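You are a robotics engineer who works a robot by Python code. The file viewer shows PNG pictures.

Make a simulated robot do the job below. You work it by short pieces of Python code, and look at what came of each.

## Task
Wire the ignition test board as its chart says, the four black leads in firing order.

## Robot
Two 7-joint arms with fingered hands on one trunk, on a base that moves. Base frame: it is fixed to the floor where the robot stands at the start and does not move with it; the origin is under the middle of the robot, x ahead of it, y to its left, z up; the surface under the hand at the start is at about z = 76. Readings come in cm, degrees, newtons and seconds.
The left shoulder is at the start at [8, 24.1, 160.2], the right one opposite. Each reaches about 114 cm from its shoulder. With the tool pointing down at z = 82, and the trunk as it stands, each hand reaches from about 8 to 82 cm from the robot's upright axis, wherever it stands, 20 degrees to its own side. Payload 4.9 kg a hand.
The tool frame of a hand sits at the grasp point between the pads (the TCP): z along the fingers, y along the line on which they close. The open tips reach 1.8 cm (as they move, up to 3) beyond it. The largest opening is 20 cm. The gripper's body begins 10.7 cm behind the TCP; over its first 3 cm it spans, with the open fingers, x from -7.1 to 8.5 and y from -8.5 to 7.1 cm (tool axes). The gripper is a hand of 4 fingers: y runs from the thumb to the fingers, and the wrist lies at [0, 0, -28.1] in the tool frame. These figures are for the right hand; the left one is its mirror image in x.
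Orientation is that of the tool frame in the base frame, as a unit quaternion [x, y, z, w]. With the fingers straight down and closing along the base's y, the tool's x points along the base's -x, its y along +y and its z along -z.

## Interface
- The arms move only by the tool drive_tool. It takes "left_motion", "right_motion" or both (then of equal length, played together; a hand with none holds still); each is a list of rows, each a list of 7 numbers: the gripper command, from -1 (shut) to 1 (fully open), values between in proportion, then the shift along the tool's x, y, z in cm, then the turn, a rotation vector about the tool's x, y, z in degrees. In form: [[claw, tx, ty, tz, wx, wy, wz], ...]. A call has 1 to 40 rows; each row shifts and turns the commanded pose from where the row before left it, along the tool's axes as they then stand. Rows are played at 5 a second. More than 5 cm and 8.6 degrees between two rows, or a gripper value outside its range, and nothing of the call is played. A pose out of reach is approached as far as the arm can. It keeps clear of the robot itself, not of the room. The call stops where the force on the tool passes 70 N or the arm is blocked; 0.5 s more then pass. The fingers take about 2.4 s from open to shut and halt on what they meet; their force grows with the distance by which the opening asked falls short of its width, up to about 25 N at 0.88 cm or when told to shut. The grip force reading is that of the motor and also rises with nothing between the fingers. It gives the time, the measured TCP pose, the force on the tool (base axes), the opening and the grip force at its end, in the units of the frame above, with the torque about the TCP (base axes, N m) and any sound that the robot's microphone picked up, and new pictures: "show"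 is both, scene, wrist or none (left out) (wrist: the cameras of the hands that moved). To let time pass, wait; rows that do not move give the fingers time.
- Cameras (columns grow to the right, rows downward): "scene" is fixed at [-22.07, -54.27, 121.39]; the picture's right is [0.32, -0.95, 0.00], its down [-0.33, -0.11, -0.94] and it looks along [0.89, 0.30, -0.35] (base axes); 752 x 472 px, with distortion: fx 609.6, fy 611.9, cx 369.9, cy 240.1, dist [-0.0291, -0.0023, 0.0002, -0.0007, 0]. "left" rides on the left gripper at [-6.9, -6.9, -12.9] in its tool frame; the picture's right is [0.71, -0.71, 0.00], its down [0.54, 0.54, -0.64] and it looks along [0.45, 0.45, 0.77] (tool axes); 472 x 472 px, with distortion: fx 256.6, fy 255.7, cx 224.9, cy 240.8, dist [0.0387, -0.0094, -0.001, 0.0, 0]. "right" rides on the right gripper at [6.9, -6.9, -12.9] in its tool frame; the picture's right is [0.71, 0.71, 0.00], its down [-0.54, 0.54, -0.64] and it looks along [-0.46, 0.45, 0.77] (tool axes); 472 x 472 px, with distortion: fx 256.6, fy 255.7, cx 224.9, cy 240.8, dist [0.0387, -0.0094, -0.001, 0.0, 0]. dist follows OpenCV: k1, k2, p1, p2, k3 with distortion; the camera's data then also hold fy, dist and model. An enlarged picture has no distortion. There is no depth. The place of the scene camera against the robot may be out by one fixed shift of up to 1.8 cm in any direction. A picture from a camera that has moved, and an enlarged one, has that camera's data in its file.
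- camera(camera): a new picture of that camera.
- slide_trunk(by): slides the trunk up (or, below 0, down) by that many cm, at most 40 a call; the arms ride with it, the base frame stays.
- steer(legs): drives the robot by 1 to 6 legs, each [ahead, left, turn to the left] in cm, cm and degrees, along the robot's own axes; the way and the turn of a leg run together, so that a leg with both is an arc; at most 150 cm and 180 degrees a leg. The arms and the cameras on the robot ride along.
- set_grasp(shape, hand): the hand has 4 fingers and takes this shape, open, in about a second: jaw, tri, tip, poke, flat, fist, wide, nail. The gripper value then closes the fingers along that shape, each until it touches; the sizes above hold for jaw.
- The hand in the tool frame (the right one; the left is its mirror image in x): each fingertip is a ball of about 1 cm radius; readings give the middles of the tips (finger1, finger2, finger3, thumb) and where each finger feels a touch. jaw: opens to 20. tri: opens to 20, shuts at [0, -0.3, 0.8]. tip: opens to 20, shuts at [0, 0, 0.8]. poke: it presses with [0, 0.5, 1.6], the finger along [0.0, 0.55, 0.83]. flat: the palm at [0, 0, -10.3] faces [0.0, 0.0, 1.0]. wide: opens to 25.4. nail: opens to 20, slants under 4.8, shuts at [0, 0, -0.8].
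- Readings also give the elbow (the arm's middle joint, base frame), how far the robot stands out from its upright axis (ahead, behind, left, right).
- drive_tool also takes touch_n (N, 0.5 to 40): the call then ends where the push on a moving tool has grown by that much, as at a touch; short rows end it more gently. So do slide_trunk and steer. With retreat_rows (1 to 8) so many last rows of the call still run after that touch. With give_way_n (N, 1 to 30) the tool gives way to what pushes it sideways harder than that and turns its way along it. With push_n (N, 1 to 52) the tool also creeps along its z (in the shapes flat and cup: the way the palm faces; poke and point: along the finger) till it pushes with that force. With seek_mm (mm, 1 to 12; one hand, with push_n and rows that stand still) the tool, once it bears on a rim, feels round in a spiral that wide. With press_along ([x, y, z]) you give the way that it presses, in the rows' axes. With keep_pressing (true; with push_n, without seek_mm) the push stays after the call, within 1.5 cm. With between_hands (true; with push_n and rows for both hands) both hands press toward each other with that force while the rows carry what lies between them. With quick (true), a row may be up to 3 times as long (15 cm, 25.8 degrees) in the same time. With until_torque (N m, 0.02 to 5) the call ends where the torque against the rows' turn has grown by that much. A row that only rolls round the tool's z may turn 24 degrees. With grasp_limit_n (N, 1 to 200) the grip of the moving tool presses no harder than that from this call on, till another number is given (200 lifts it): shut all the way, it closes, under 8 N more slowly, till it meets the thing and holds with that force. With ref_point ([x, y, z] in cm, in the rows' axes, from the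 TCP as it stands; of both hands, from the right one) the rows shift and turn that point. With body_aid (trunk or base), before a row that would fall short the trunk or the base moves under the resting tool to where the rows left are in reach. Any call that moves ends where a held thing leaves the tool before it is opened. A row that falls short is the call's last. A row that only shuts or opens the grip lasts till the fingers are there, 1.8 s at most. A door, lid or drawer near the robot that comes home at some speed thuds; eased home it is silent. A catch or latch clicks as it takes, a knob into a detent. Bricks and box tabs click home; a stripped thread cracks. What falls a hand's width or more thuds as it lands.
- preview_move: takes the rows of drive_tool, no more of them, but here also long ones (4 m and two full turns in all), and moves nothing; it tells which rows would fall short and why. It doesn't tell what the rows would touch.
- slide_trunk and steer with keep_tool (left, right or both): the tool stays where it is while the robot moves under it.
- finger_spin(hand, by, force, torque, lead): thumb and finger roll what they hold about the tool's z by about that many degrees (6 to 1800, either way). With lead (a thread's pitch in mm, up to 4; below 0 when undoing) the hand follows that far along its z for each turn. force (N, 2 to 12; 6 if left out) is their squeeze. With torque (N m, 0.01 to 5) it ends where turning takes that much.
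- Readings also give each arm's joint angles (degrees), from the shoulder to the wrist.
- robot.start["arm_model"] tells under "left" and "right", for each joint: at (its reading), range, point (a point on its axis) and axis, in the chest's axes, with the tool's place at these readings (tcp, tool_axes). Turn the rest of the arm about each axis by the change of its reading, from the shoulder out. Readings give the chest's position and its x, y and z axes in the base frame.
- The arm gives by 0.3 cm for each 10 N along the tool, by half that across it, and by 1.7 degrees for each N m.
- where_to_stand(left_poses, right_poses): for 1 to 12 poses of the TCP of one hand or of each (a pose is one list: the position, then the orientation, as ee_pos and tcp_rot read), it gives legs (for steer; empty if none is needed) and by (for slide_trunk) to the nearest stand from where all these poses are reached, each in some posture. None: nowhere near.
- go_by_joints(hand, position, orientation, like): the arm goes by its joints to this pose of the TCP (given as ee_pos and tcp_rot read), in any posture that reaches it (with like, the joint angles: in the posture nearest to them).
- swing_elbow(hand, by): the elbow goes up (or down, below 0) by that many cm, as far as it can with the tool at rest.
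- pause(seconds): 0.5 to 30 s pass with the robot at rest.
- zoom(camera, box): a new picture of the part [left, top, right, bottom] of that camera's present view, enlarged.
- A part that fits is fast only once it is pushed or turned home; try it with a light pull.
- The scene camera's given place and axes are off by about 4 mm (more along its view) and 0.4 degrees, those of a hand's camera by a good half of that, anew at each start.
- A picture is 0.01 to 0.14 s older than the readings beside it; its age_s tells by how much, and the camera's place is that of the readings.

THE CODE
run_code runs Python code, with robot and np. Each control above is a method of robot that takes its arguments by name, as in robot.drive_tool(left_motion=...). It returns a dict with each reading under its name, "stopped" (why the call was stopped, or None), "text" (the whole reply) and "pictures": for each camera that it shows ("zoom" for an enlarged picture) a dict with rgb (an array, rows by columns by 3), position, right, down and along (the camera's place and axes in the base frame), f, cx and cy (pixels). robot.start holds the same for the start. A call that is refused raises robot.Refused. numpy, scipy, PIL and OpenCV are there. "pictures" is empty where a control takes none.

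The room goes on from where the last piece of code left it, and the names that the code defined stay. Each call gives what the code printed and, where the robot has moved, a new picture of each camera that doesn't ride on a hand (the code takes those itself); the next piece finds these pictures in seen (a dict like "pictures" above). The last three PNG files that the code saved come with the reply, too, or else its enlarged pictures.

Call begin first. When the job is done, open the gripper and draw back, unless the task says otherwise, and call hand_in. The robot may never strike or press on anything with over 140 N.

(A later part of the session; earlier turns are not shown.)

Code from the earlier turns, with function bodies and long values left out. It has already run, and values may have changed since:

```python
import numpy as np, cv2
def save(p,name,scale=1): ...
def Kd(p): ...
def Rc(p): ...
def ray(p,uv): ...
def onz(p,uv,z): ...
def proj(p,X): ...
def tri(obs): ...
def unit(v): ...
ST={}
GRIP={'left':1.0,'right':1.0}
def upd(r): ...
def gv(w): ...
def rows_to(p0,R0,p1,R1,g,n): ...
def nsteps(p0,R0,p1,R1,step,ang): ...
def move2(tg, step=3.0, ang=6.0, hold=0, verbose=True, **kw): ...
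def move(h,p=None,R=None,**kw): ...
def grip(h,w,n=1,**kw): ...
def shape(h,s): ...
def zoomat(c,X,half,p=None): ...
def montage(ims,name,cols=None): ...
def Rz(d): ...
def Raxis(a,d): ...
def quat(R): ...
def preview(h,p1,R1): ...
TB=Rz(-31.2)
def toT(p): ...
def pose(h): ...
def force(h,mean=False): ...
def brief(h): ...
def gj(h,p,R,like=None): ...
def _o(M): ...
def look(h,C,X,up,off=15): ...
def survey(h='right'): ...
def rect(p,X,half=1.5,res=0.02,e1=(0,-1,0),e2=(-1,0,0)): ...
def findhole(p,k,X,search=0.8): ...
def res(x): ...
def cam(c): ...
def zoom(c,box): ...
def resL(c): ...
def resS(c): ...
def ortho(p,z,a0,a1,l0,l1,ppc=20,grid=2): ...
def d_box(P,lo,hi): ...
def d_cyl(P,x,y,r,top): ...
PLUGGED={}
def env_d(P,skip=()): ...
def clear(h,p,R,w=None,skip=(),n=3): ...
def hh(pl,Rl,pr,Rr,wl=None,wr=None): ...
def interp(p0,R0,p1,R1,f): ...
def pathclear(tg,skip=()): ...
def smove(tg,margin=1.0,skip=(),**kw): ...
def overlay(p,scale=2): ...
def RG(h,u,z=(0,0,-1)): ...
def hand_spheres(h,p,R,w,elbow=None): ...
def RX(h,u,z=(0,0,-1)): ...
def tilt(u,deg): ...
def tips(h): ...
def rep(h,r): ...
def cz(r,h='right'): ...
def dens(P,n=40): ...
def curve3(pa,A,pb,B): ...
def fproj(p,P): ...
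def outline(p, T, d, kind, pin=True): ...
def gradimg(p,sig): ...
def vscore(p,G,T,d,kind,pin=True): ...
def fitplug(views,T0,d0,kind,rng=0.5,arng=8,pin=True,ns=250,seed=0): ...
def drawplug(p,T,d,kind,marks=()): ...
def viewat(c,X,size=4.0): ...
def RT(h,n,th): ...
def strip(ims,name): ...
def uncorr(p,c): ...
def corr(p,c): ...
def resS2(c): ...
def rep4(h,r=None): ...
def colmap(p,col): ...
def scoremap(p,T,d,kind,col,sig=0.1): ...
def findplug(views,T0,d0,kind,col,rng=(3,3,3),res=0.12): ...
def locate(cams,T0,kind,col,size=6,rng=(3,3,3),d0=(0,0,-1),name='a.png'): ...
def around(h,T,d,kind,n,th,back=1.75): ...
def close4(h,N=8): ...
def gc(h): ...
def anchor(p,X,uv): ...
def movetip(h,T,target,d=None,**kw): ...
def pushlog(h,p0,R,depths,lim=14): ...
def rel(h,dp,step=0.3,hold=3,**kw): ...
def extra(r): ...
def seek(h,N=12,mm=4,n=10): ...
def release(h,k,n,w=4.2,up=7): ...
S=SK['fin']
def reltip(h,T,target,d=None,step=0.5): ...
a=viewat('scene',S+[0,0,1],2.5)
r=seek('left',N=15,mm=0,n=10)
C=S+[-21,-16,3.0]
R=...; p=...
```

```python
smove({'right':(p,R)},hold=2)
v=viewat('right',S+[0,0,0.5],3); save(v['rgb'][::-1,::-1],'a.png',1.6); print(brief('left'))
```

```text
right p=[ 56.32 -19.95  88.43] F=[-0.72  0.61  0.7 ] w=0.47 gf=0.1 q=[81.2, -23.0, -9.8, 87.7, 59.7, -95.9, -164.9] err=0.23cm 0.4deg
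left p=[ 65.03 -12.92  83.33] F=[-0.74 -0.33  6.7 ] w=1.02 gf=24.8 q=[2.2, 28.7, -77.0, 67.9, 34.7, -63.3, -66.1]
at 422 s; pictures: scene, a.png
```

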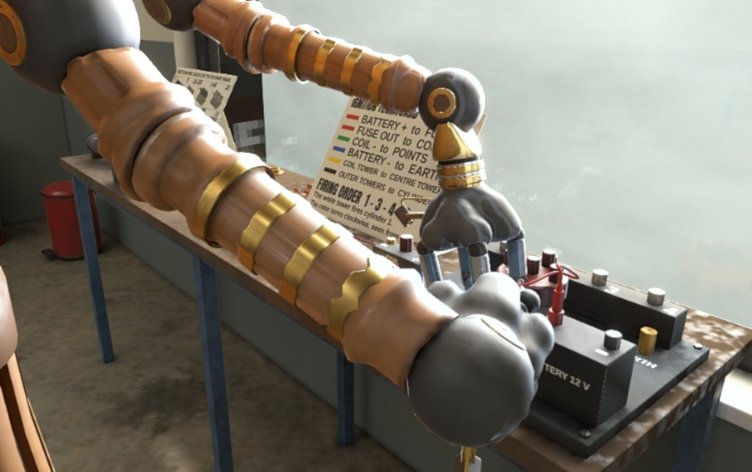

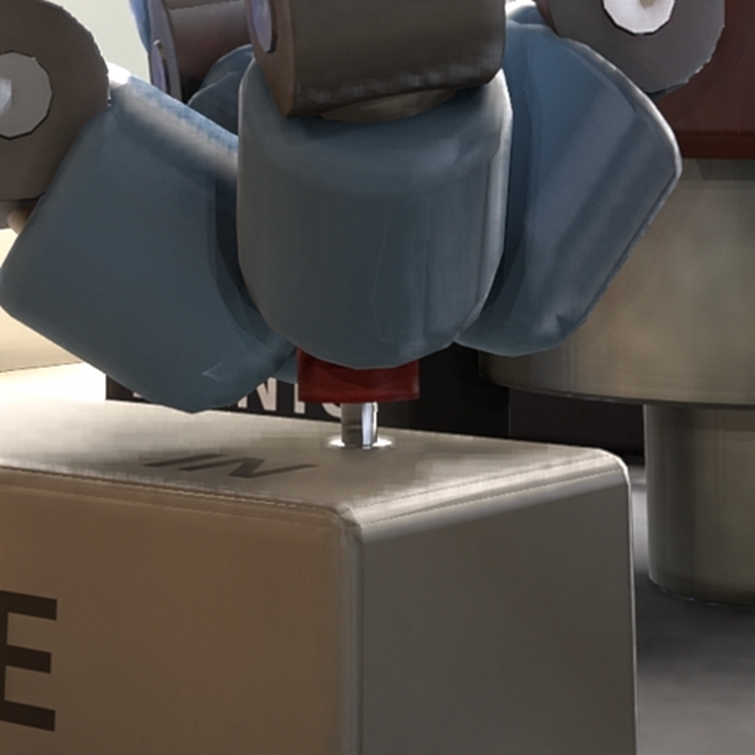

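```python
r=seek('left',N=22,mm=0,n=10); rep4('left',r)
v=viewat('right',S+[0,0,0.5],3); save(v['rgb'][::-1,::-1],'a.png',1.2)
```

```text
seek [ 0.13 -0.05 -0.45] [-2.13  0.81 22.1 ] 424.0 ['heard: snap']
left p=[ 65.16 -12.97  82.88] F=[-2.13  0.81 22.1 ] w=1.04 gf=25.2 [[-1.01, 0.04, 0.66], [-0.01, 1.44, 0.67], [1.46, -0.13, 0.72], [0.0, -1.06, 0.6]] [[-0.42, 0.09, 0.67], [0.0, 0.79, 0.63], [0.78, -0.04, 0.67], [0.15, -0.42, 0.66]]
at 424 s; pictures: scene, a.png
```

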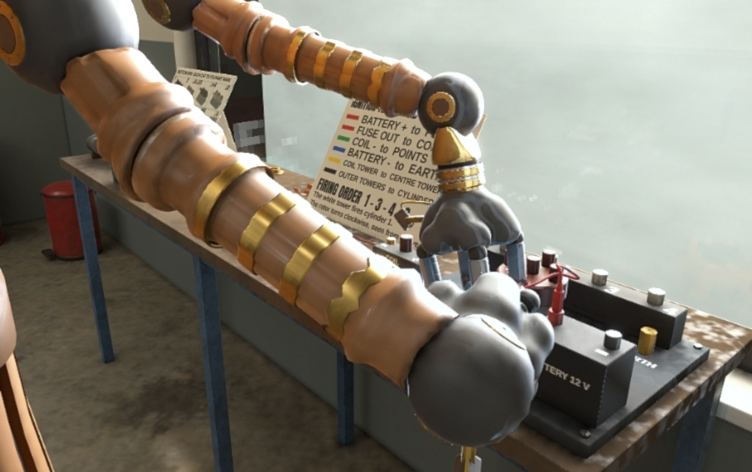

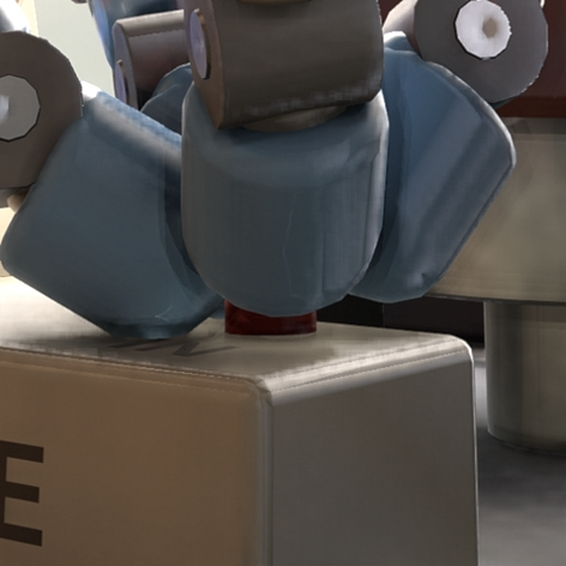

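```python
def unload(h):
    for i in range(3):
        F=force(h)
        if F[2]<4: break
        rel(h,[0,0,min(0.6,0.035*(F[2]-2))],hold=2)
def release(h,k,n,w=3.8,up=8):
    unload(h); grip(h,2.2,n=3); rel(h,[0,0,0.5],hold=0); grip(h,w,n=3); PLUGGED[k]=True
    p,R=pose(h); move(h,p+[0,0,3.2]+0.7*unit(n),None,step=1,verbose=False); move(h,p+[0,0,up]+3*unit(n),None,step=1.5,hold=1)
release('left','fin',[0,1,0],up=12)
v=viewat('right',S+[0,0,4],9); save(v['rgb'][::-1,::-1],'a.png',1.4)
smove({'left':([66,30,108],RT('left',[0,1,0],20))})
smove({'right':([60,-25,106],RT('right',[-0.3,-1,0],25))})
print(TB.T@ST['right_elbow'])
save(zoom('scene',[380,210,680,400]),'b.png',1.3)
```

```text
rel [0.  0.  0.6] got [-0.03  0.02  0.05] F [ 0.23 -1.84  6.94] 
rel [0.   0.   0.17] got [-0.1  -0.03  0.07] F [-0.02 -1.52  4.33] 
rel [0.   0.   0.11] got [-0.01  0.    0.01] F [ 0.52 -2.23  2.2 ] 
rel [0.  0.  0.5] got [ 0.08 -0.05  0.33] F [0.02 0.36 3.3 ] 
left p=[65.08 -9.84 95.24] F=[-0.16  0.26  0.2 ] w=3.81 gf=0.0 q=[15.7, 27.6, -80.4, 89.9, 32.6, -80.8, -64.5] err=0.09cm 0.0deg
left p=[ 66.19  29.97 107.98] F=[-0.03 -0.14 -0.2 ] w=3.81 gf=0.0 q=[84.5, 40.4, -103.1, 118.9, 57.1, -92.2, -98.8] err=0.19cm 0.3deg
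right p=[ 59.98 -25.26 105.95] F=[0.43 0.26 0.1 ] w=0.47 gf=0.0 q=[-17.6, -9.9, 45.7, 122.0, 35.7, -115.1, -130.4] err=0.27cm 0.4deg
[ 20.8  -20.36 117.3 ]
at 441 s; pictures: scene, a.png, b.png
```

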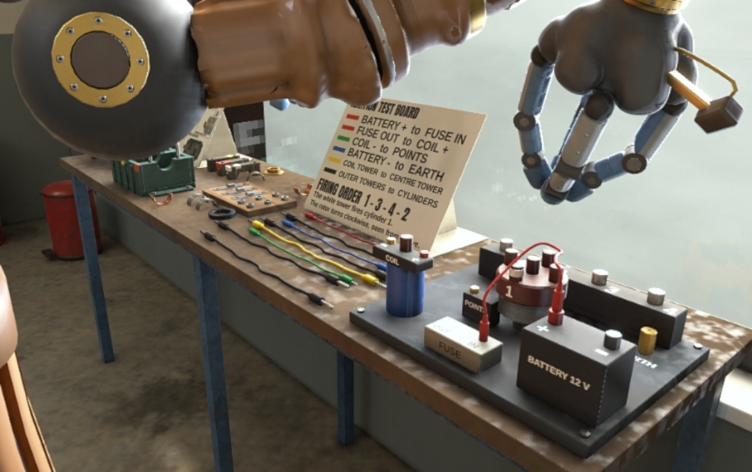

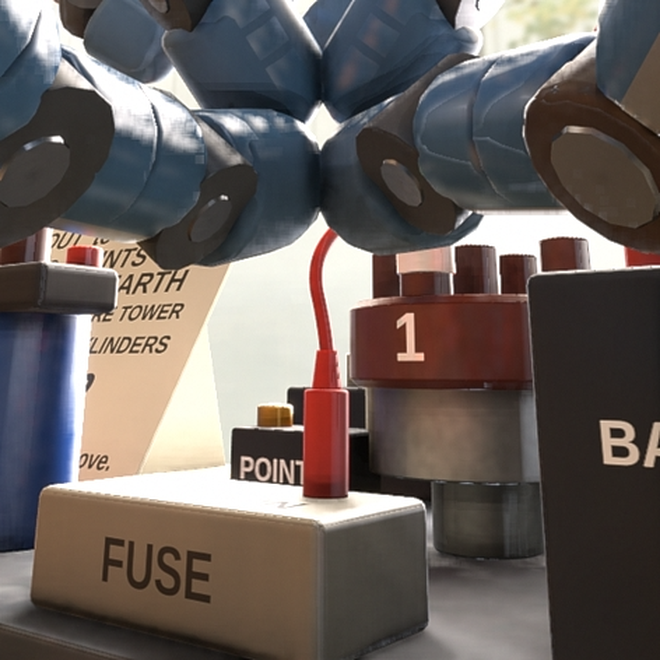

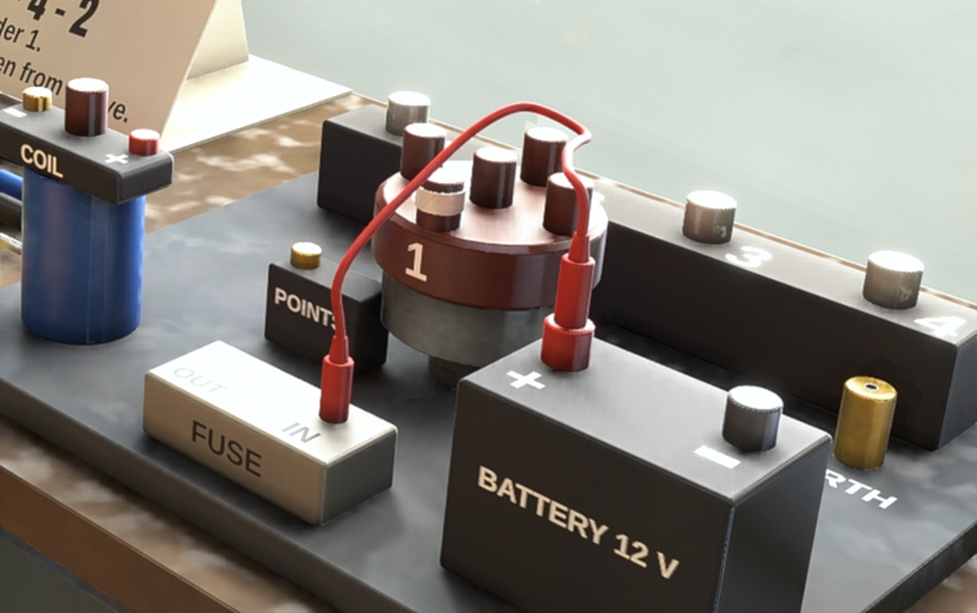

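```python
smove({'left':([70,58,104],RT('left',[0,1,0],30))})
smove({'right':([64,-15,110],RT('right',[0,-1,0],10))})
gj('right',[66,-10,110],RX('right',[0,-1,0]),like=[55,50,-110,110,45,-90,-110])
shape('right','tip'); grip('right',0.9,n=6,grasp_limit_n=200)
smove({'right':([76,21,100],None)})
smove({'right':([80,22,88],None)},hold=2)
p=viewat('right',[83,21,76.6],8); save(ortho(p,76.57,77,92,12,30,45,1),'a.png'); save(cam('right'),'b.png',1.5)
```

```text
left p=[ 69.68  58.11 103.95] F=[0.1  0.41 0.  ] w=3.81 gf=0.0 q=[88.7, 48.9, -88.7, 84.6, 78.8, -89.6, -139.9] err=0.34cm 0.2deg
right p=[ 63.97 -15.04 110.  ] F=[-0.7  -0.77  0.3 ] w=0.47 gf=0.1 q=[-88.4, -22.5, 80.7, 125.7, 36.0, -115.2, -108.1] err=0.05cm 0.3deg
right p=[ 66.17  -9.98 110.  ] F=[-0.23  1.15  0.1 ] w=0.47 gf=0.0 q=[61.1, 57.8, -107.5, 123.2, 54.1, -94.6, -113.8] None
right p=[ 75.93  21.05 100.04] F=[ 0.24  0.38 -0.4 ] w=0.89 gf=0.0 q=[8.5, 51.7, -87.8, 78.8, 52.1, -84.8, -108.3] err=0.09cm 0.1deg
right p=[80.21 22.25 87.92] F=[-0.08 -0.63  0.4 ] w=0.89 gf=0.0 q=[-4.7, 49.0, -83.3, 49.8, 53.5, -69.1, -120.6] err=0.33cm 0.2deg
at 468 s; pictures: scene, a.png, b.png
```

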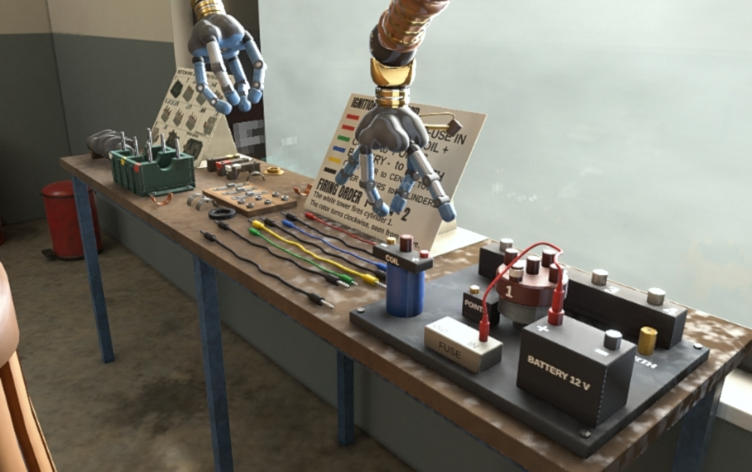

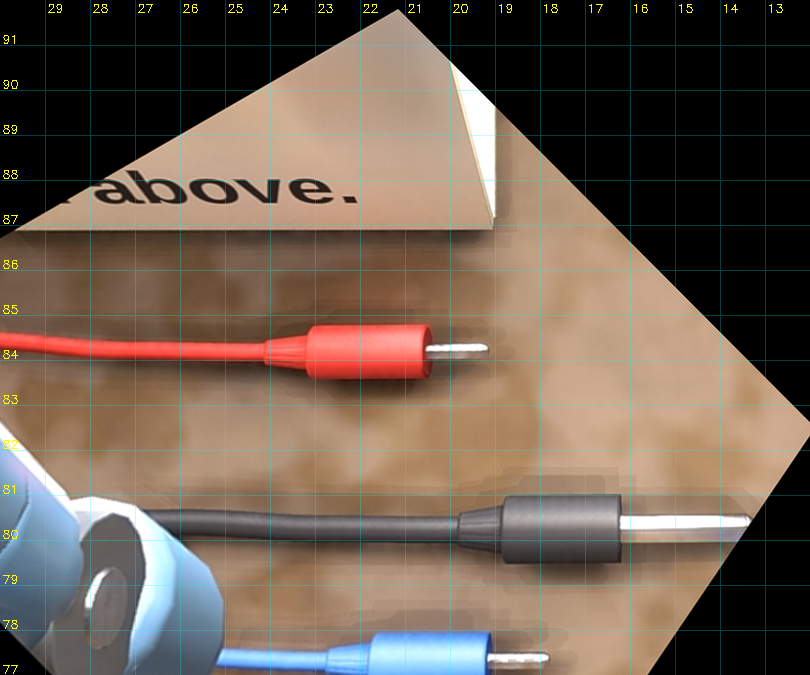

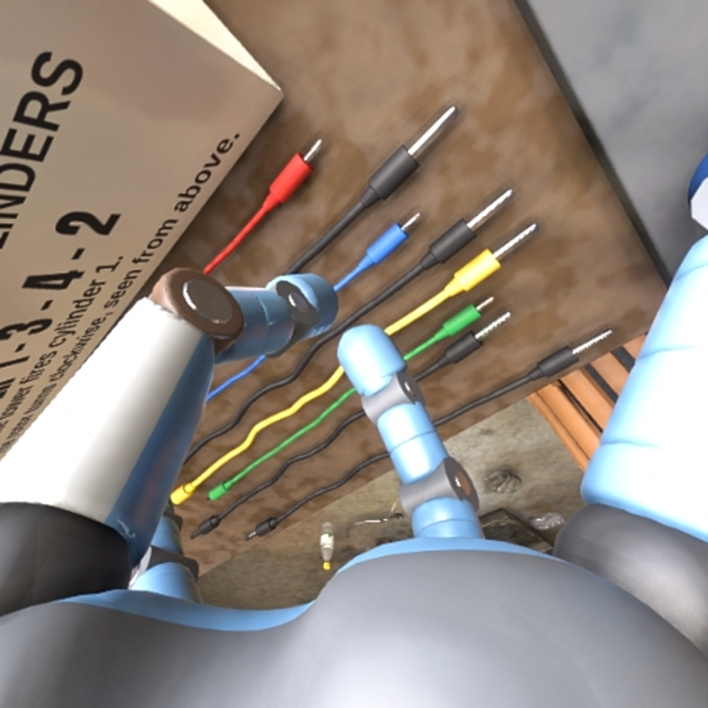

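```python
src=open('lib4.py').read()
src=src.replace("e=unit([14.9,0,27.5])","e=unit([13.7,0,27.4])").replace("np.array([86.4,0,76])","np.array([86.6,0,76])").replace("[0,18.5,-0.5]","[0,18.9,-0.5]")
exec(src[src.index('def env_d'):src.index('def hand_spheres')])
r=upd(robot.slide_trunk(by=-7,keep_tool='both')); print(r['stopped'],brief('right'))
TZ=75.97
def sweep_pose(a,rho,l=22.0,lean=3):
    R=Raxis([0,1,0],-rho)@RX('right',[0,-1,0],tilt([0,-1,0],lean)); s,c=np.sin(np.radians(rho)),np.cos(np.radians(rho))
    return np.array([a-1.3*s,l,TZ+1.93*c+1.75*s+0.08]),R
grip('right',1.8,n=3)
for a,rho in [(84.2,14),(83.7,10),(83.2,6),(82.7,2),(82.3,0)]:
    p,R=sweep_pose(a,rho); print(p,R[:,2],clear('right',p,R,n=4))
```

```text
None right p=[80.12 22.18 87.86] F=[-0.32 -0.43  0.  ] w=0.89 gf=0.0 q=[1.3, 52.0, -85.5, 62.6, 53.8, -76.6, -115.4]
[83.89 22.   78.35] [ 0.24 -0.05 -0.97] [(0.14, 'table'), (0.51, 'chart'), (1.55, 'board'), (1.87, 'block')]
[83.47 22.   78.25] [ 0.17 -0.05 -0.98] [(0.17, 'table'), (0.72, 'chart'), (1.49, 'board'), (2.06, 'block')]
[83.06 22.   78.15] [ 0.1  -0.05 -0.99] [(0.19, 'table'), (0.54, 'chart'), (1.4, 'board'), (2.26, 'block')]
[82.65 22.   78.04] [ 0.03 -0.05 -1.  ] [(0.21, 'table'), (0.37, 'chart'), (1.3, 'board'), (2.47, 'block')]
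[82.3  22.   77.98] [ 0.   -0.05 -1.  ] [(0.21, 'table'), (0.43, 'chart'), (1.24, 'board'), (2.69, 'block')]
at 472 s; pictures: scene
```

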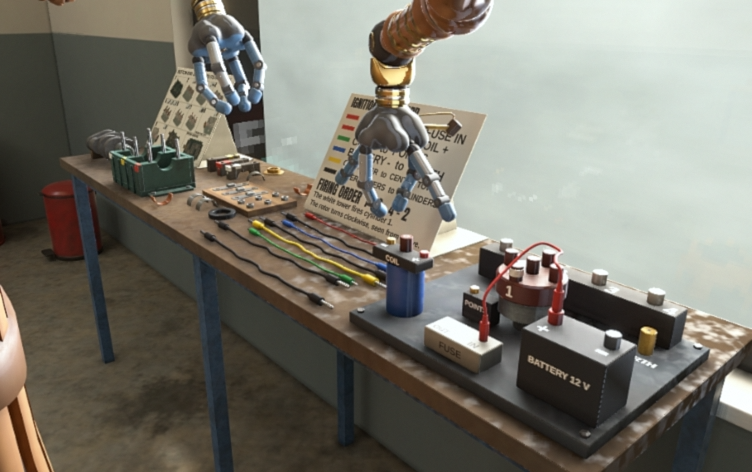

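```python
p,R=sweep_pose(84.2,15)
smove({'right':(p+[-0.3,0,3.0],R)},step=1.5,hold=2)
r=move('right',p+[0,0,0.1],R,step=0.4,hold=2,touch_n=8); rep('right',r)
ims=[viewat('right',[84,22,76.6],3.5)]
for a,rho in [(83.65,10),(83.1,6),(82.6,2),(82.1,0)]:
    p,R=sweep_pose(a,rho); r=move('right',p+[0,0,0.08],R,step=0.3,ang=2,hold=1,verbose=False); rep('right',r)
    if r['stopped'] or np.linalg.norm(force('right'))>15: break
ims+=[viewat('right',[82.3,22,76.6],3.5),viewat('scene',[82.3,22,77.6],5)]; strip(ims,'a.png')
```

```text
right p=[83.55 21.9  81.4 ] F=[ 0.12  0.19 -0.6 ] w=1.81 gf=0.1 q=[-3.1, 49.3, -90.4, 55.9, 37.8, -65.8, -106.5] err=0.11cm 0.3deg
right p=[83.82 22.03 78.42] F=[-0.12  0.39  0.  ] w=1.81 gf=0.0 q=[-7.0, 48.3, -88.8, 48.3, 39.1, -61.3, -108.8] err=0.07cm 0.2deg
right p=[83.82 22.03 78.42] F=[-0.12  0.39  0.  ] w=1.81 gf=0.0 [[0.0, 1.87, 0.84], [0.01, -1.93, 0.79]] None None
right p=[83.63 22.15 78.36] F=[-0.55  0.13  0.2 ] w=1.81 gf=0.2 [[0.0, 1.87, 0.84], [0.01, -1.93, 0.79]] None None
right p=[82.97 21.95 78.11] F=[0.02 0.36 1.  ] w=1.82 gf=0.1 [[0.0, 1.87, 0.84], [0.01, -1.93, 0.79]] [None, None, None, [0.01, -1.1, 1.3]] None
right p=[82.58 22.02 78.32] F=[ 1.48 -0.51  1.8 ] w=1.67 gf=0.1 [[0.0, 1.87, 0.84], [-0.04, -1.89, 0.9]] [None, None, None, [0.0, -1.28, 1.34]] None
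right p=[82.18 22.07 78.38] F=[ 3.55 -0.07  8.2 ] w=1.93 gf=0.1 [[0.0, 1.87, 0.84], [0.0, -1.82, 0.73]] [None, None, None, [0.02, -1.4, 1.25]] None
at 480 s; pictures: scene, a.png
```

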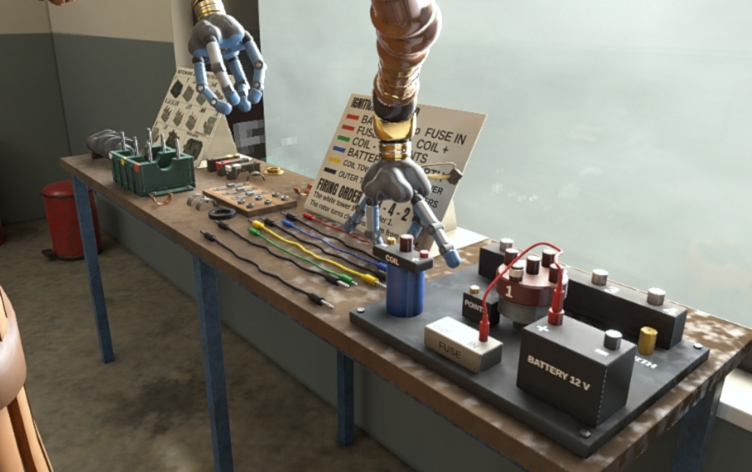

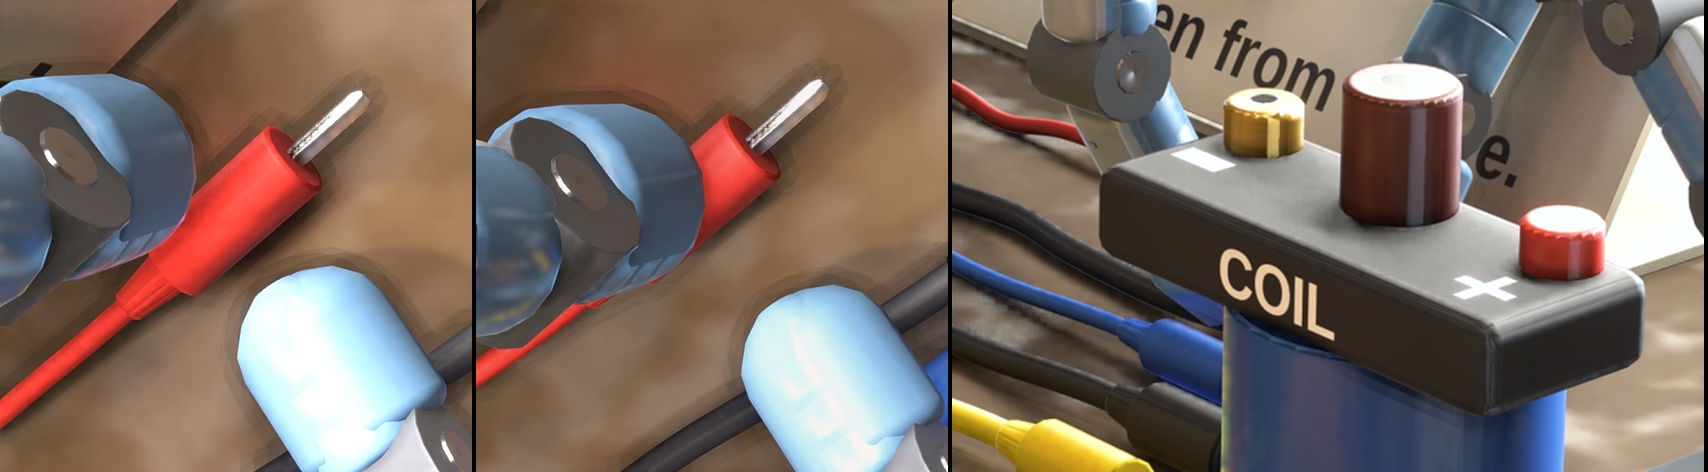

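```python
move('right',[81.8,23.5,82.5],None,step=1,hold=2)
p=viewat('right',[82,21.5,76.6],6); save(ortho(p,76.57,76,89,15,28,50,1),'a.png')
```

```text
right p=[81.54 23.45 82.13] F=[-0.08 -0.63 -0.1 ] w=1.64 gf=0.0 q=[-11.0, 52.0, -82.0, 42.5, 55.7, -70.4, -121.6] err=0.46cm 0.3deg
at 482 s; pictures: scene, a.png
```

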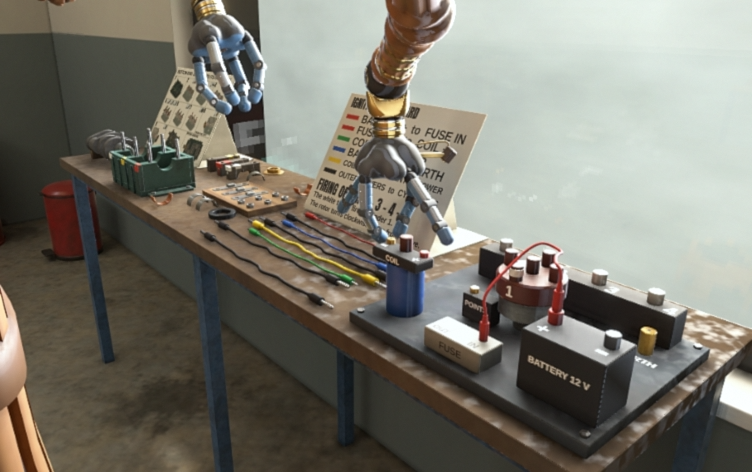

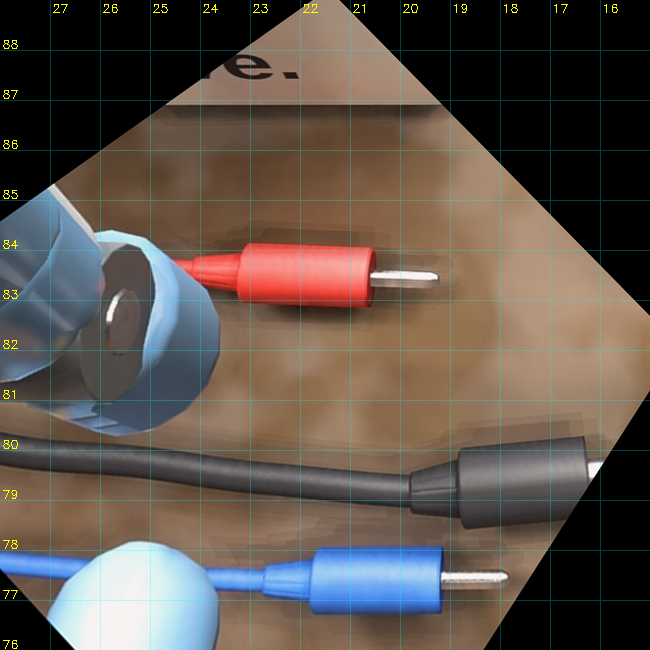

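```python
p,R=sweep_pose(83.5,8); print(clear('right',p,R,n=3))
move('right',p+[0,0,2.0],R,step=1,hold=2,verbose=False)
r=move('right',p,R,step=0.4,hold=3); rep('right',r)
GRIP['right']=-1
r=upd(robot.drive_tool(right_motion=[[-1,0,0,0,0,0,0]]*2,grasp_limit_n=2)); rep('right',r)
p,R=sweep_pose(82.2,0); r=move('right',p+[0,0,0.05],R,step=0.25,ang=2,hold=1,verbose=False); rep('right',r)
grip('right',1.7,n=3,grasp_limit_n=200)
move('right',[81.8,23.5,82.5],None,step=1,hold=2)
p=viewat('right',[82,21.5,76.6],6); save(ortho(p,76.57,76,89,15,28,50,1),'a.png')
```

```text
[(0.18, 'table'), (0.58, 'chart'), (1.45, 'board')]
right p=[83.27 21.92 78.26] F=[0.02 0.36 1.3 ] w=1.71 gf=0.0 q=[-9.6, 49.1, -85.2, 42.8, 47.0, -62.3, -116.3] err=0.11cm 0.4deg
right p=[83.27 21.92 78.26] F=[0.02 0.36 1.3 ] w=1.71 gf=0.0 [[0.0, 1.87, 0.84], [-0.02, -1.87, 0.84]] [None, [-0.6, 1.72, 1.9], None, None] None
right p=[83.31 21.93 78.29] F=[ 0.6  -0.22  2.2 ] w=0.45 gf=2.3 [[0.05, 1.14, 0.78], [0.03, -1.11, 0.8]] [None, [0.04, 0.38, 1.33], None, [-0.03, -0.39, 1.33]] None
right p=[82.52 22.04 78.38] F=[ 5.6  -2.69 13.3 ] w=0.45 gf=2.1 [[-0.02, 1.17, 0.68], [-0.02, -0.73, 0.52]] [None, [-0.03, 0.27, 0.96], None, [-0.04, -0.36, 1.1]] None
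right p=[81.35 23.6  82.07] F=[-0.24  0.2  -0.6 ] w=1.67 gf=0.0 q=[-10.5, 51.1, -80.5, 43.5, 53.8, -70.7, -121.7] err=0.63cm 0.5deg
at 492 s; pictures: scene, a.png
```

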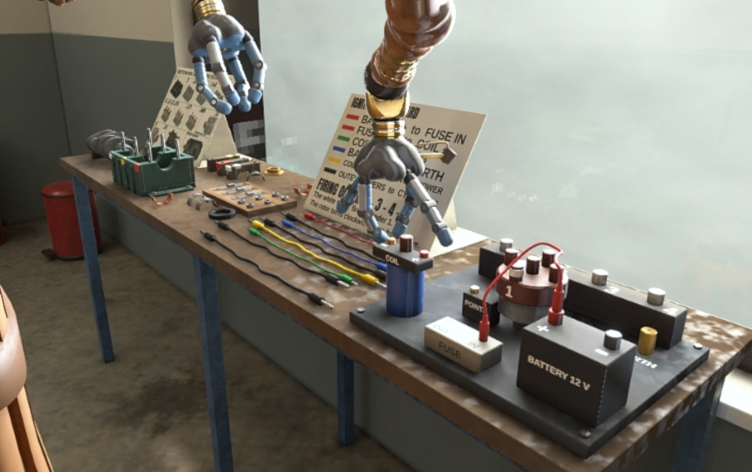

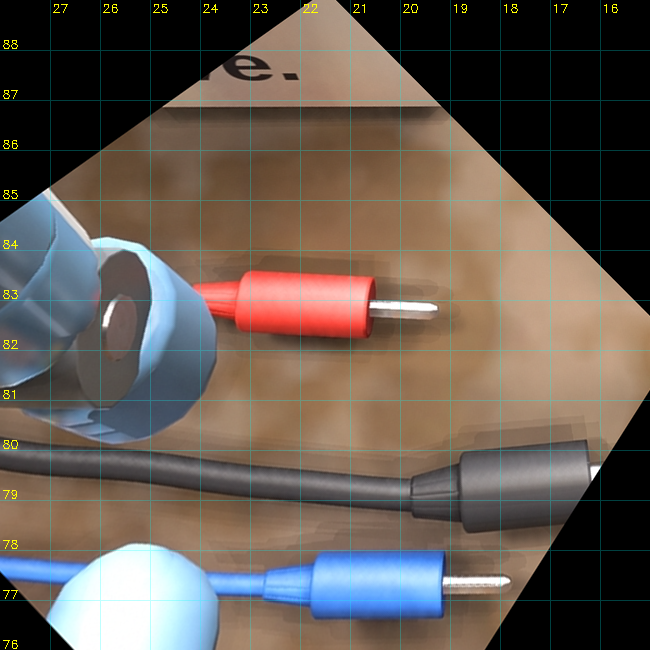

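```python
lib7=r'''
OTH={'left':'right','right':'left'}
def astride(h,G,u,kind,lean=4,roll=0,N=5):
    u=unit(u); R=RX(h,u,tilt(u,lean)); R=Raxis([0,1,0],-roll)@R
    grip(h,1.65 if kind=='thin' else 1.95,n=3,grasp_limit_n=200)
    P=np.array([G[0],G[1],TZ+0.65])-1.3*R[:,2]; P[2]=TZ+1.95
    smove({h:(P+[0,0,5],R)},step=3,verbose=False,margin=0.3)
    move(h,P+[0,0,1.3],R,step=1.2,hold=3,verbose=False)
    move(h,P+[0,0,0.35],R,step=0.3,hold=2,verbose=False)
    r=upd(robot.drive_tool(**{h+'_motion':[[GRIP[h],0,0,0,0,0,0]]*8},push_n=N)); rep(h,r); print('off',pose(h)[0]-P)
    return r
def cageplan(h,Pp,Bt,kind,dist=17):
    Pp=np.array(Pp,float); Bt=np.array(Bt,float); Lc={'thin':28.8,'thick':35.5}[kind]; H=Pp[2]-1.2-Bt[2]
    D=np.sqrt(Lc**2-H**2); e=unit(np.r_[(Bt-Pp)[:2],0]); drag=np.linalg.norm((Bt-Pp)[:2])-D
    C=Pp+e*dist; C[2]=Bt[2]+H*(1-dist/D)-1.0
    print('drag',round(drag,1),'cage',C,'tail',Pp+e*D); return C,e
def pinch_cage(h,Pp,e,Pc,Rc_,N=2.2,zmax=1.27):
    c=OTH[h]; GRIP[h]=-1
    r=upd(robot.drive_tool(**{h+'_motion':[[-1,0,0,0,0,0,0]]*2},grasp_limit_n=N)); rep(h,r); t0=r['time']
    p,R=pose(h); r=move(h,p+[0,0,1.2],R,step=0.6,verbose=False); rep(h,r)
    t=r.get(h+'_touch')
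    if r['stopped'] or not t or t[1] is None or t[3] is None or (t[1][2]+t[3][2])/2>zmax:
        print('poor pinch'); move(h,p+[0,0,0.4],R,step=0.6,verbose=False); grip(h,1.8,n=3,grasp_limit_n=200); return False
    r=move(h,Pp,RX(h,-e),step=2.0,ang=7,verbose=False); rep(h,r)
    if r['stopped']: return False
    r=move(c,Pc,Rc_,step=3,hold=1,verbose=False)
    if r['stopped']: return False
    r=grip(c,0,n=1,grasp_limit_n=200); rep(h,r); rep4(c,r); print('held for',r['time']-t0)
    return True
'''
open('lib7.py','w').write(lib7); exec(lib7)
Pp=np.array([72,23.5,91.5]); C,e=cageplan('right',Pp,[83.8,52.3,76.6],'thin')
RL=RT('left',[0.25,1,0],30); grip('left',7,n=2); Pc=C.copy(); Pc[2]=80.2; Pc[:2]+=0.8*RL[:2,2]
print(clear('left',Pc,RL),hh(Pc,RL,Pp,RX('right',-e)))
Ps=Pc+[-1,7,11]; smove({'left':(Ps,RL)})
print(hh(Ps,RL,np.array([82.9,22,78]),RX('right',[0,-1,0])),hh(Ps,RL,Pp,RX('right',-e)))
r=astride('right',[82.9,22.0],[-0.05,-1,0],'thin',lean=4.5,roll=1.5)
strip([viewat('right',[82.9,22,76.6],3.5),viewat('scene',[82.9,16,79],12)],'a.png'); print(clear('right',*pose('right')))
```

```text
drag 5.8 cage [78.45 39.23 80.11] tail [81.6  46.94 91.5 ]
[(0.95, 'table'), (3.24, 'chart'), (8.52, 'tray')] 1.3492367015619933
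left p=[77.55 45.81 91.17] F=[ 0.31  0.07 -0.7 ] w=6.98 gf=0.0 q=[67.8, 47.9, -87.9, 73.5, 78.4, -84.7, -144.7] err=0.20cm 0.3deg
10.726346517714875 3.3812749708637377
right p=[82.8  22.11 77.92] F=[-2.14 -0.13  5.9 ] w=1.75 gf=0.0 [[0.01, 1.8, 0.86], [-0.03, -1.76, 0.81]] [None, [-0.7, 1.65, 1.86], None, [-0.58, -2.02, 2.06]] None
off [-0.07  0.01  0.  ]
[(0.11, 'table'), (0.13, 'chart'), (1.5, 'board')]
at 501 s; pictures: scene, a.png
```

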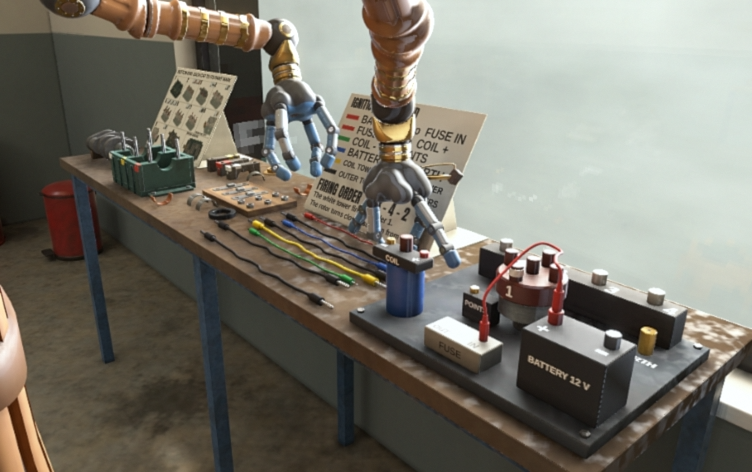

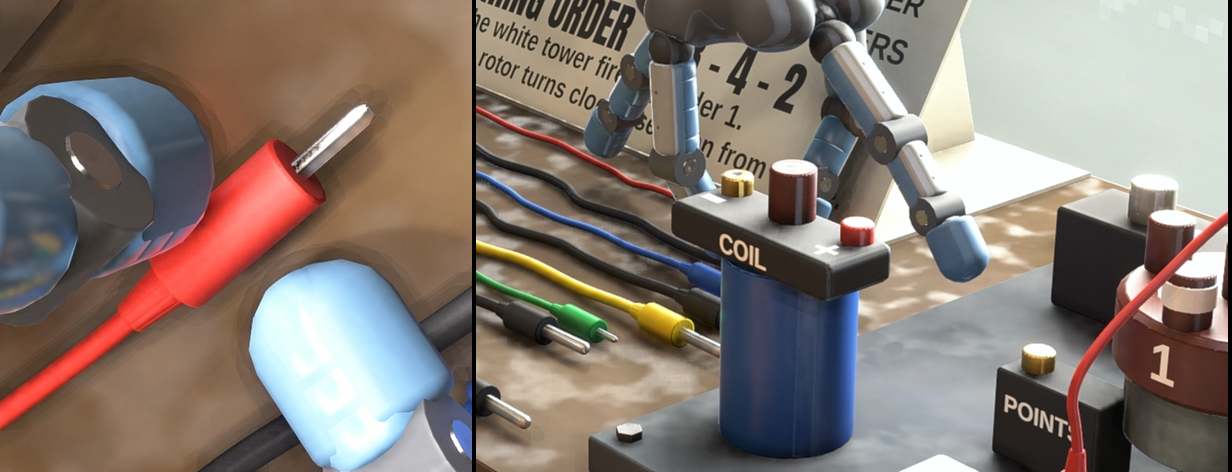

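```python
Pp=np.array([72,25,91.5]); C,e=cageplan('right',Pp,[83.8,52.3,76.6],'thin'); Pc=C.copy(); Pc[2]=80.2; Pc[:2]+=0.8*RL[:2,2]
print(clear('left',Pc,RL),hh(Pc,RL,Pp,RX('right',-e)),hh(Ps,RL,Pp,RX('right',-e)))
ok=pinch_cage('right',Pp,e,Pc,RL); print(ok)
strip([cam('left'),zoom('scene',[220,130,440,310])],'a.png')
```

```text
drag 4.4 cage [78.74 40.6  80.11] tail [82.05 48.25 91.5 ]
[(0.95, 'table'), (2.97, 'chart'), (7.6, 'tray')] 1.3364582825105287 2.027132660982969
right p=[82.79 22.12 77.92] F=[0.43 0.84 3.7 ] w=0.77 gf=1.9 [[-0.05, 1.23, 0.81], [0.02, -1.31, 0.78]] [None, [-0.22, 0.8, 1.38], None, [-0.23, -1.12, 1.53]] None
right p=[82.83 22.1  79.13] F=[-0.22 -0.02 -0.5 ] w=0.75 gf=2.2 [[-0.04, 1.29, 0.8], [0.05, -1.29, 0.83]] [None, [0.06, 0.58, 1.15], None, [-0.04, -0.56, 1.21]] None
STOPPED stopped in row 9 (right hand): the held thing left the tool; the commanded pose is now the measured one
right p=[71.82 25.06 91.54] F=[-0.94 -0.57 -0.2 ] w=0.0 gf=2.3 [[0.0, 1.01, 0.82], [0.01, -0.81, 0.82]] None stopped in row 9 (right hand): the held thing left the tool; the commanded pose is now the measured one
False
at 507 s; pictures: scene, a.png
```

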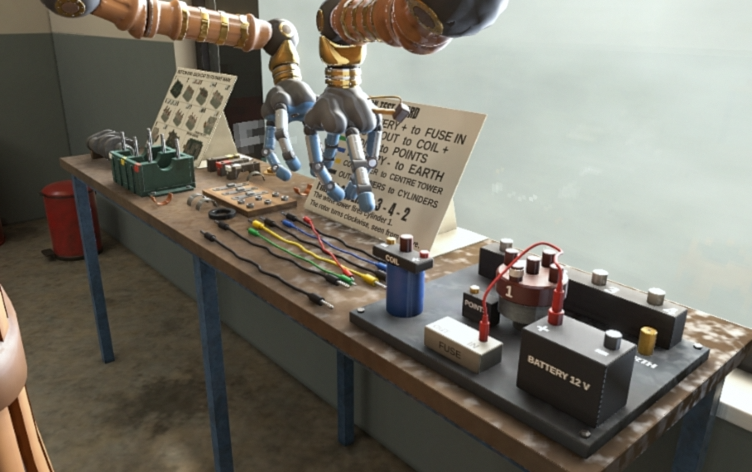

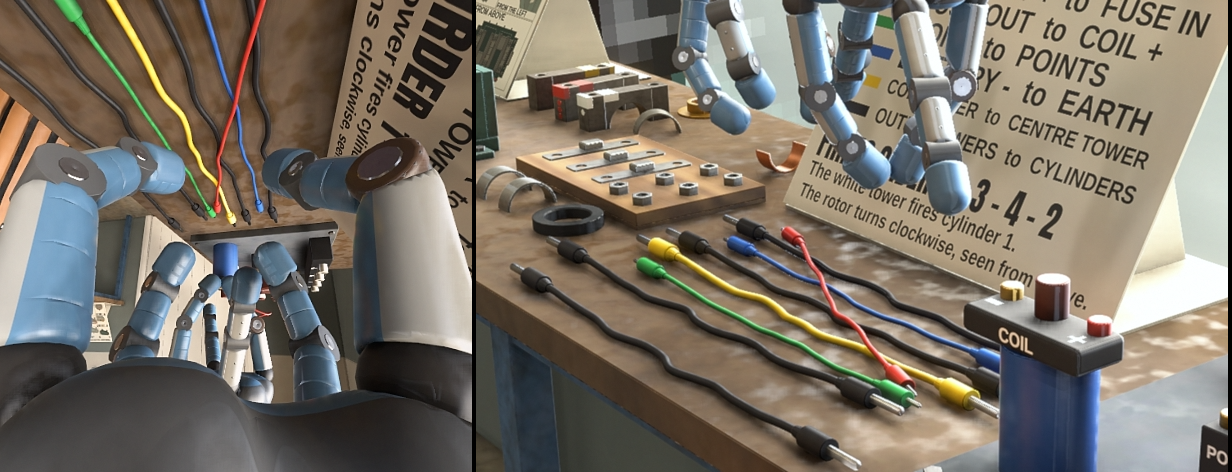

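```python
grip('right',1.7,n=3,grasp_limit_n=200)
smove({'left':([72,58,102],None)})
smove({'right':([69,26,88],RX('right',[0,-1,0]))},hold=2)
p=viewat('right',[70,21,76.6],8); s=viewat('scene',[70,21,76.8],4); save(ortho(p,76.9,63,80,12,30,45,1),'a.png'); strip([p,s],'b.png')
pl=viewat('left',[79,46,76.6],12); s2=viewat('scene',[80,47,76.8],5); strip([pl,s2],'c.png')
```

```text
left p=[ 72.15  57.97 101.69] F=[-0.23  0.57  0.  ] w=6.98 gf=0.2 q=[80.4, 54.5, -85.5, 81.7, 83.1, -95.8, -147.8] err=0.34cm 0.1deg
right p=[68.87 26.03 87.94] F=[ 0.2   0.82 -0.4 ] w=1.74 gf=0.1 q=[2.6, 44.9, -86.7, 77.5, 44.9, -83.3, -103.2] err=0.15cm 0.2deg
at 513 s; pictures: scene, a.png, b.png, c.png
```

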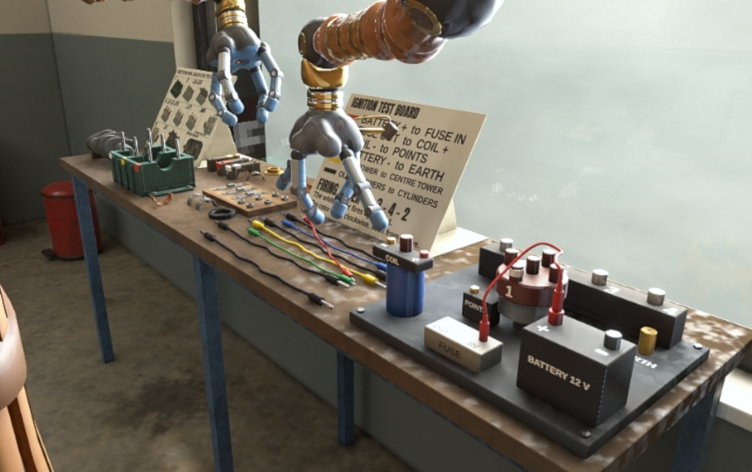

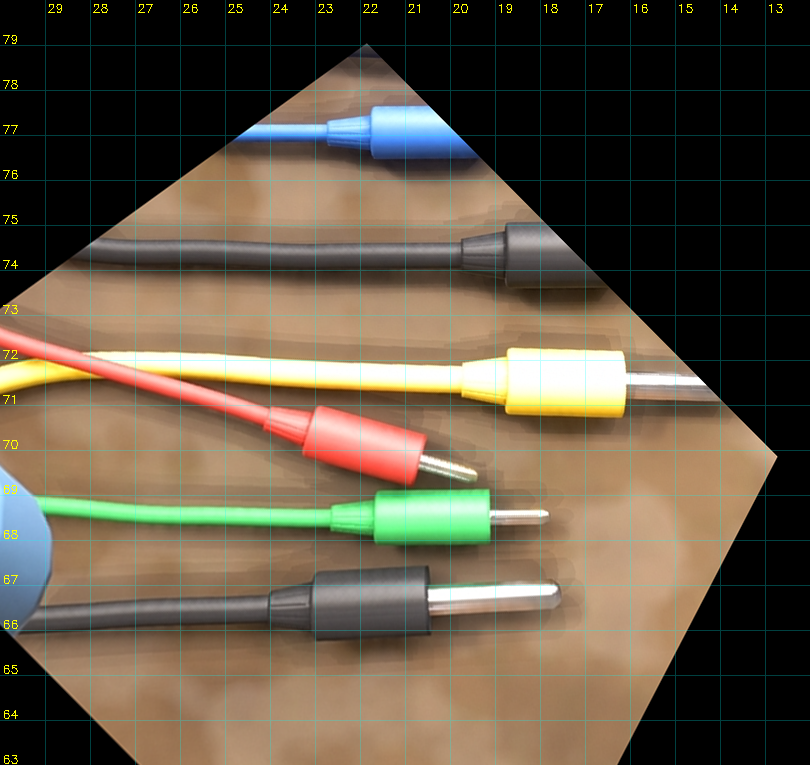

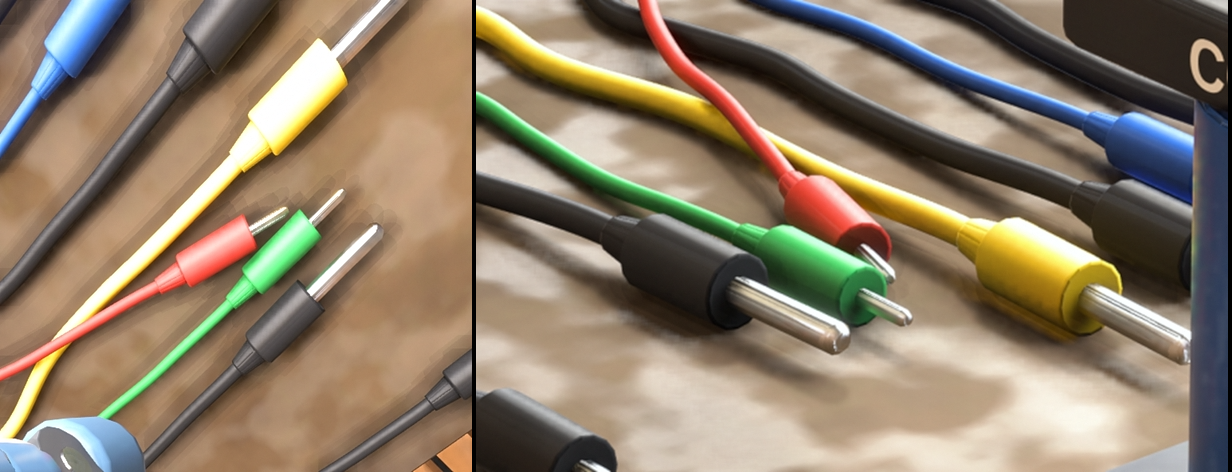

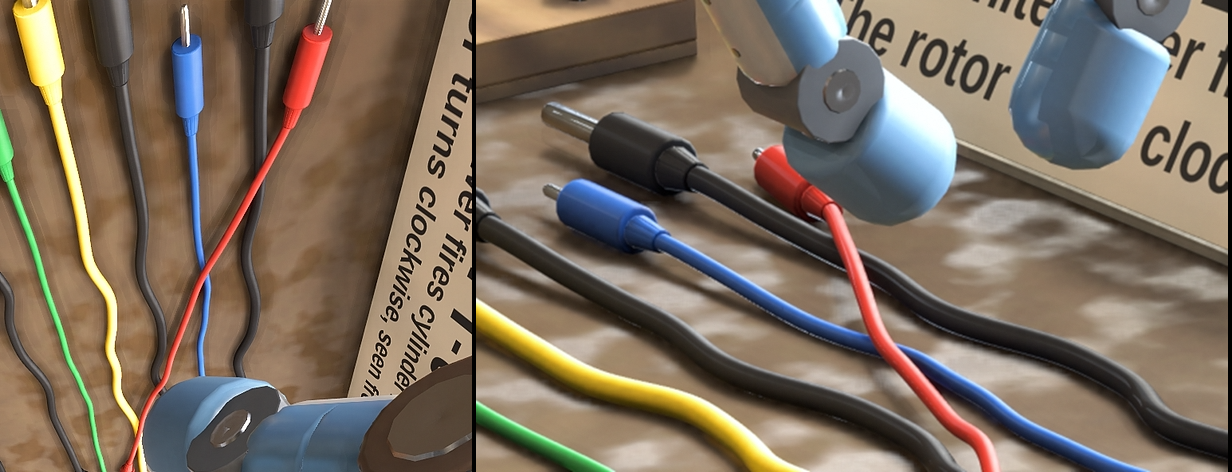

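```python
smove({'right':([68,12,102],None)})
shape('right','jaw')
grip('right',7,n=2)
p,R=look('left',[76,60,112],[77,62,76],[0,1,0]); smove({'left':(p,R)},hold=2)
pl=cam('left'); save(ortho(pl,76.6,58,96,44,84,26,2),'a.png')
s=zoom('scene',[170,160,330,260]); save(s,'b.png',1.3)
```

```text
right p=[ 68.17  11.92 102.05] F=[ 0.74  0.33 -0.4 ] w=1.74 gf=0.1 q=[28.1, 48.1, -92.1, 108.1, 48.8, -100.1, -102.5] err=0.19cm 0.2deg
left p=[76.24 57.44 96.21] F=[-0.24 -0.38 -0.5 ] w=6.98 gf=0.0 q=[69.4, 56.0, -105.7, 98.3, 29.8, -97.6, -98.3] err=0.28cm 0.4deg
at 521 s; pictures: scene, a.png, b.png
```

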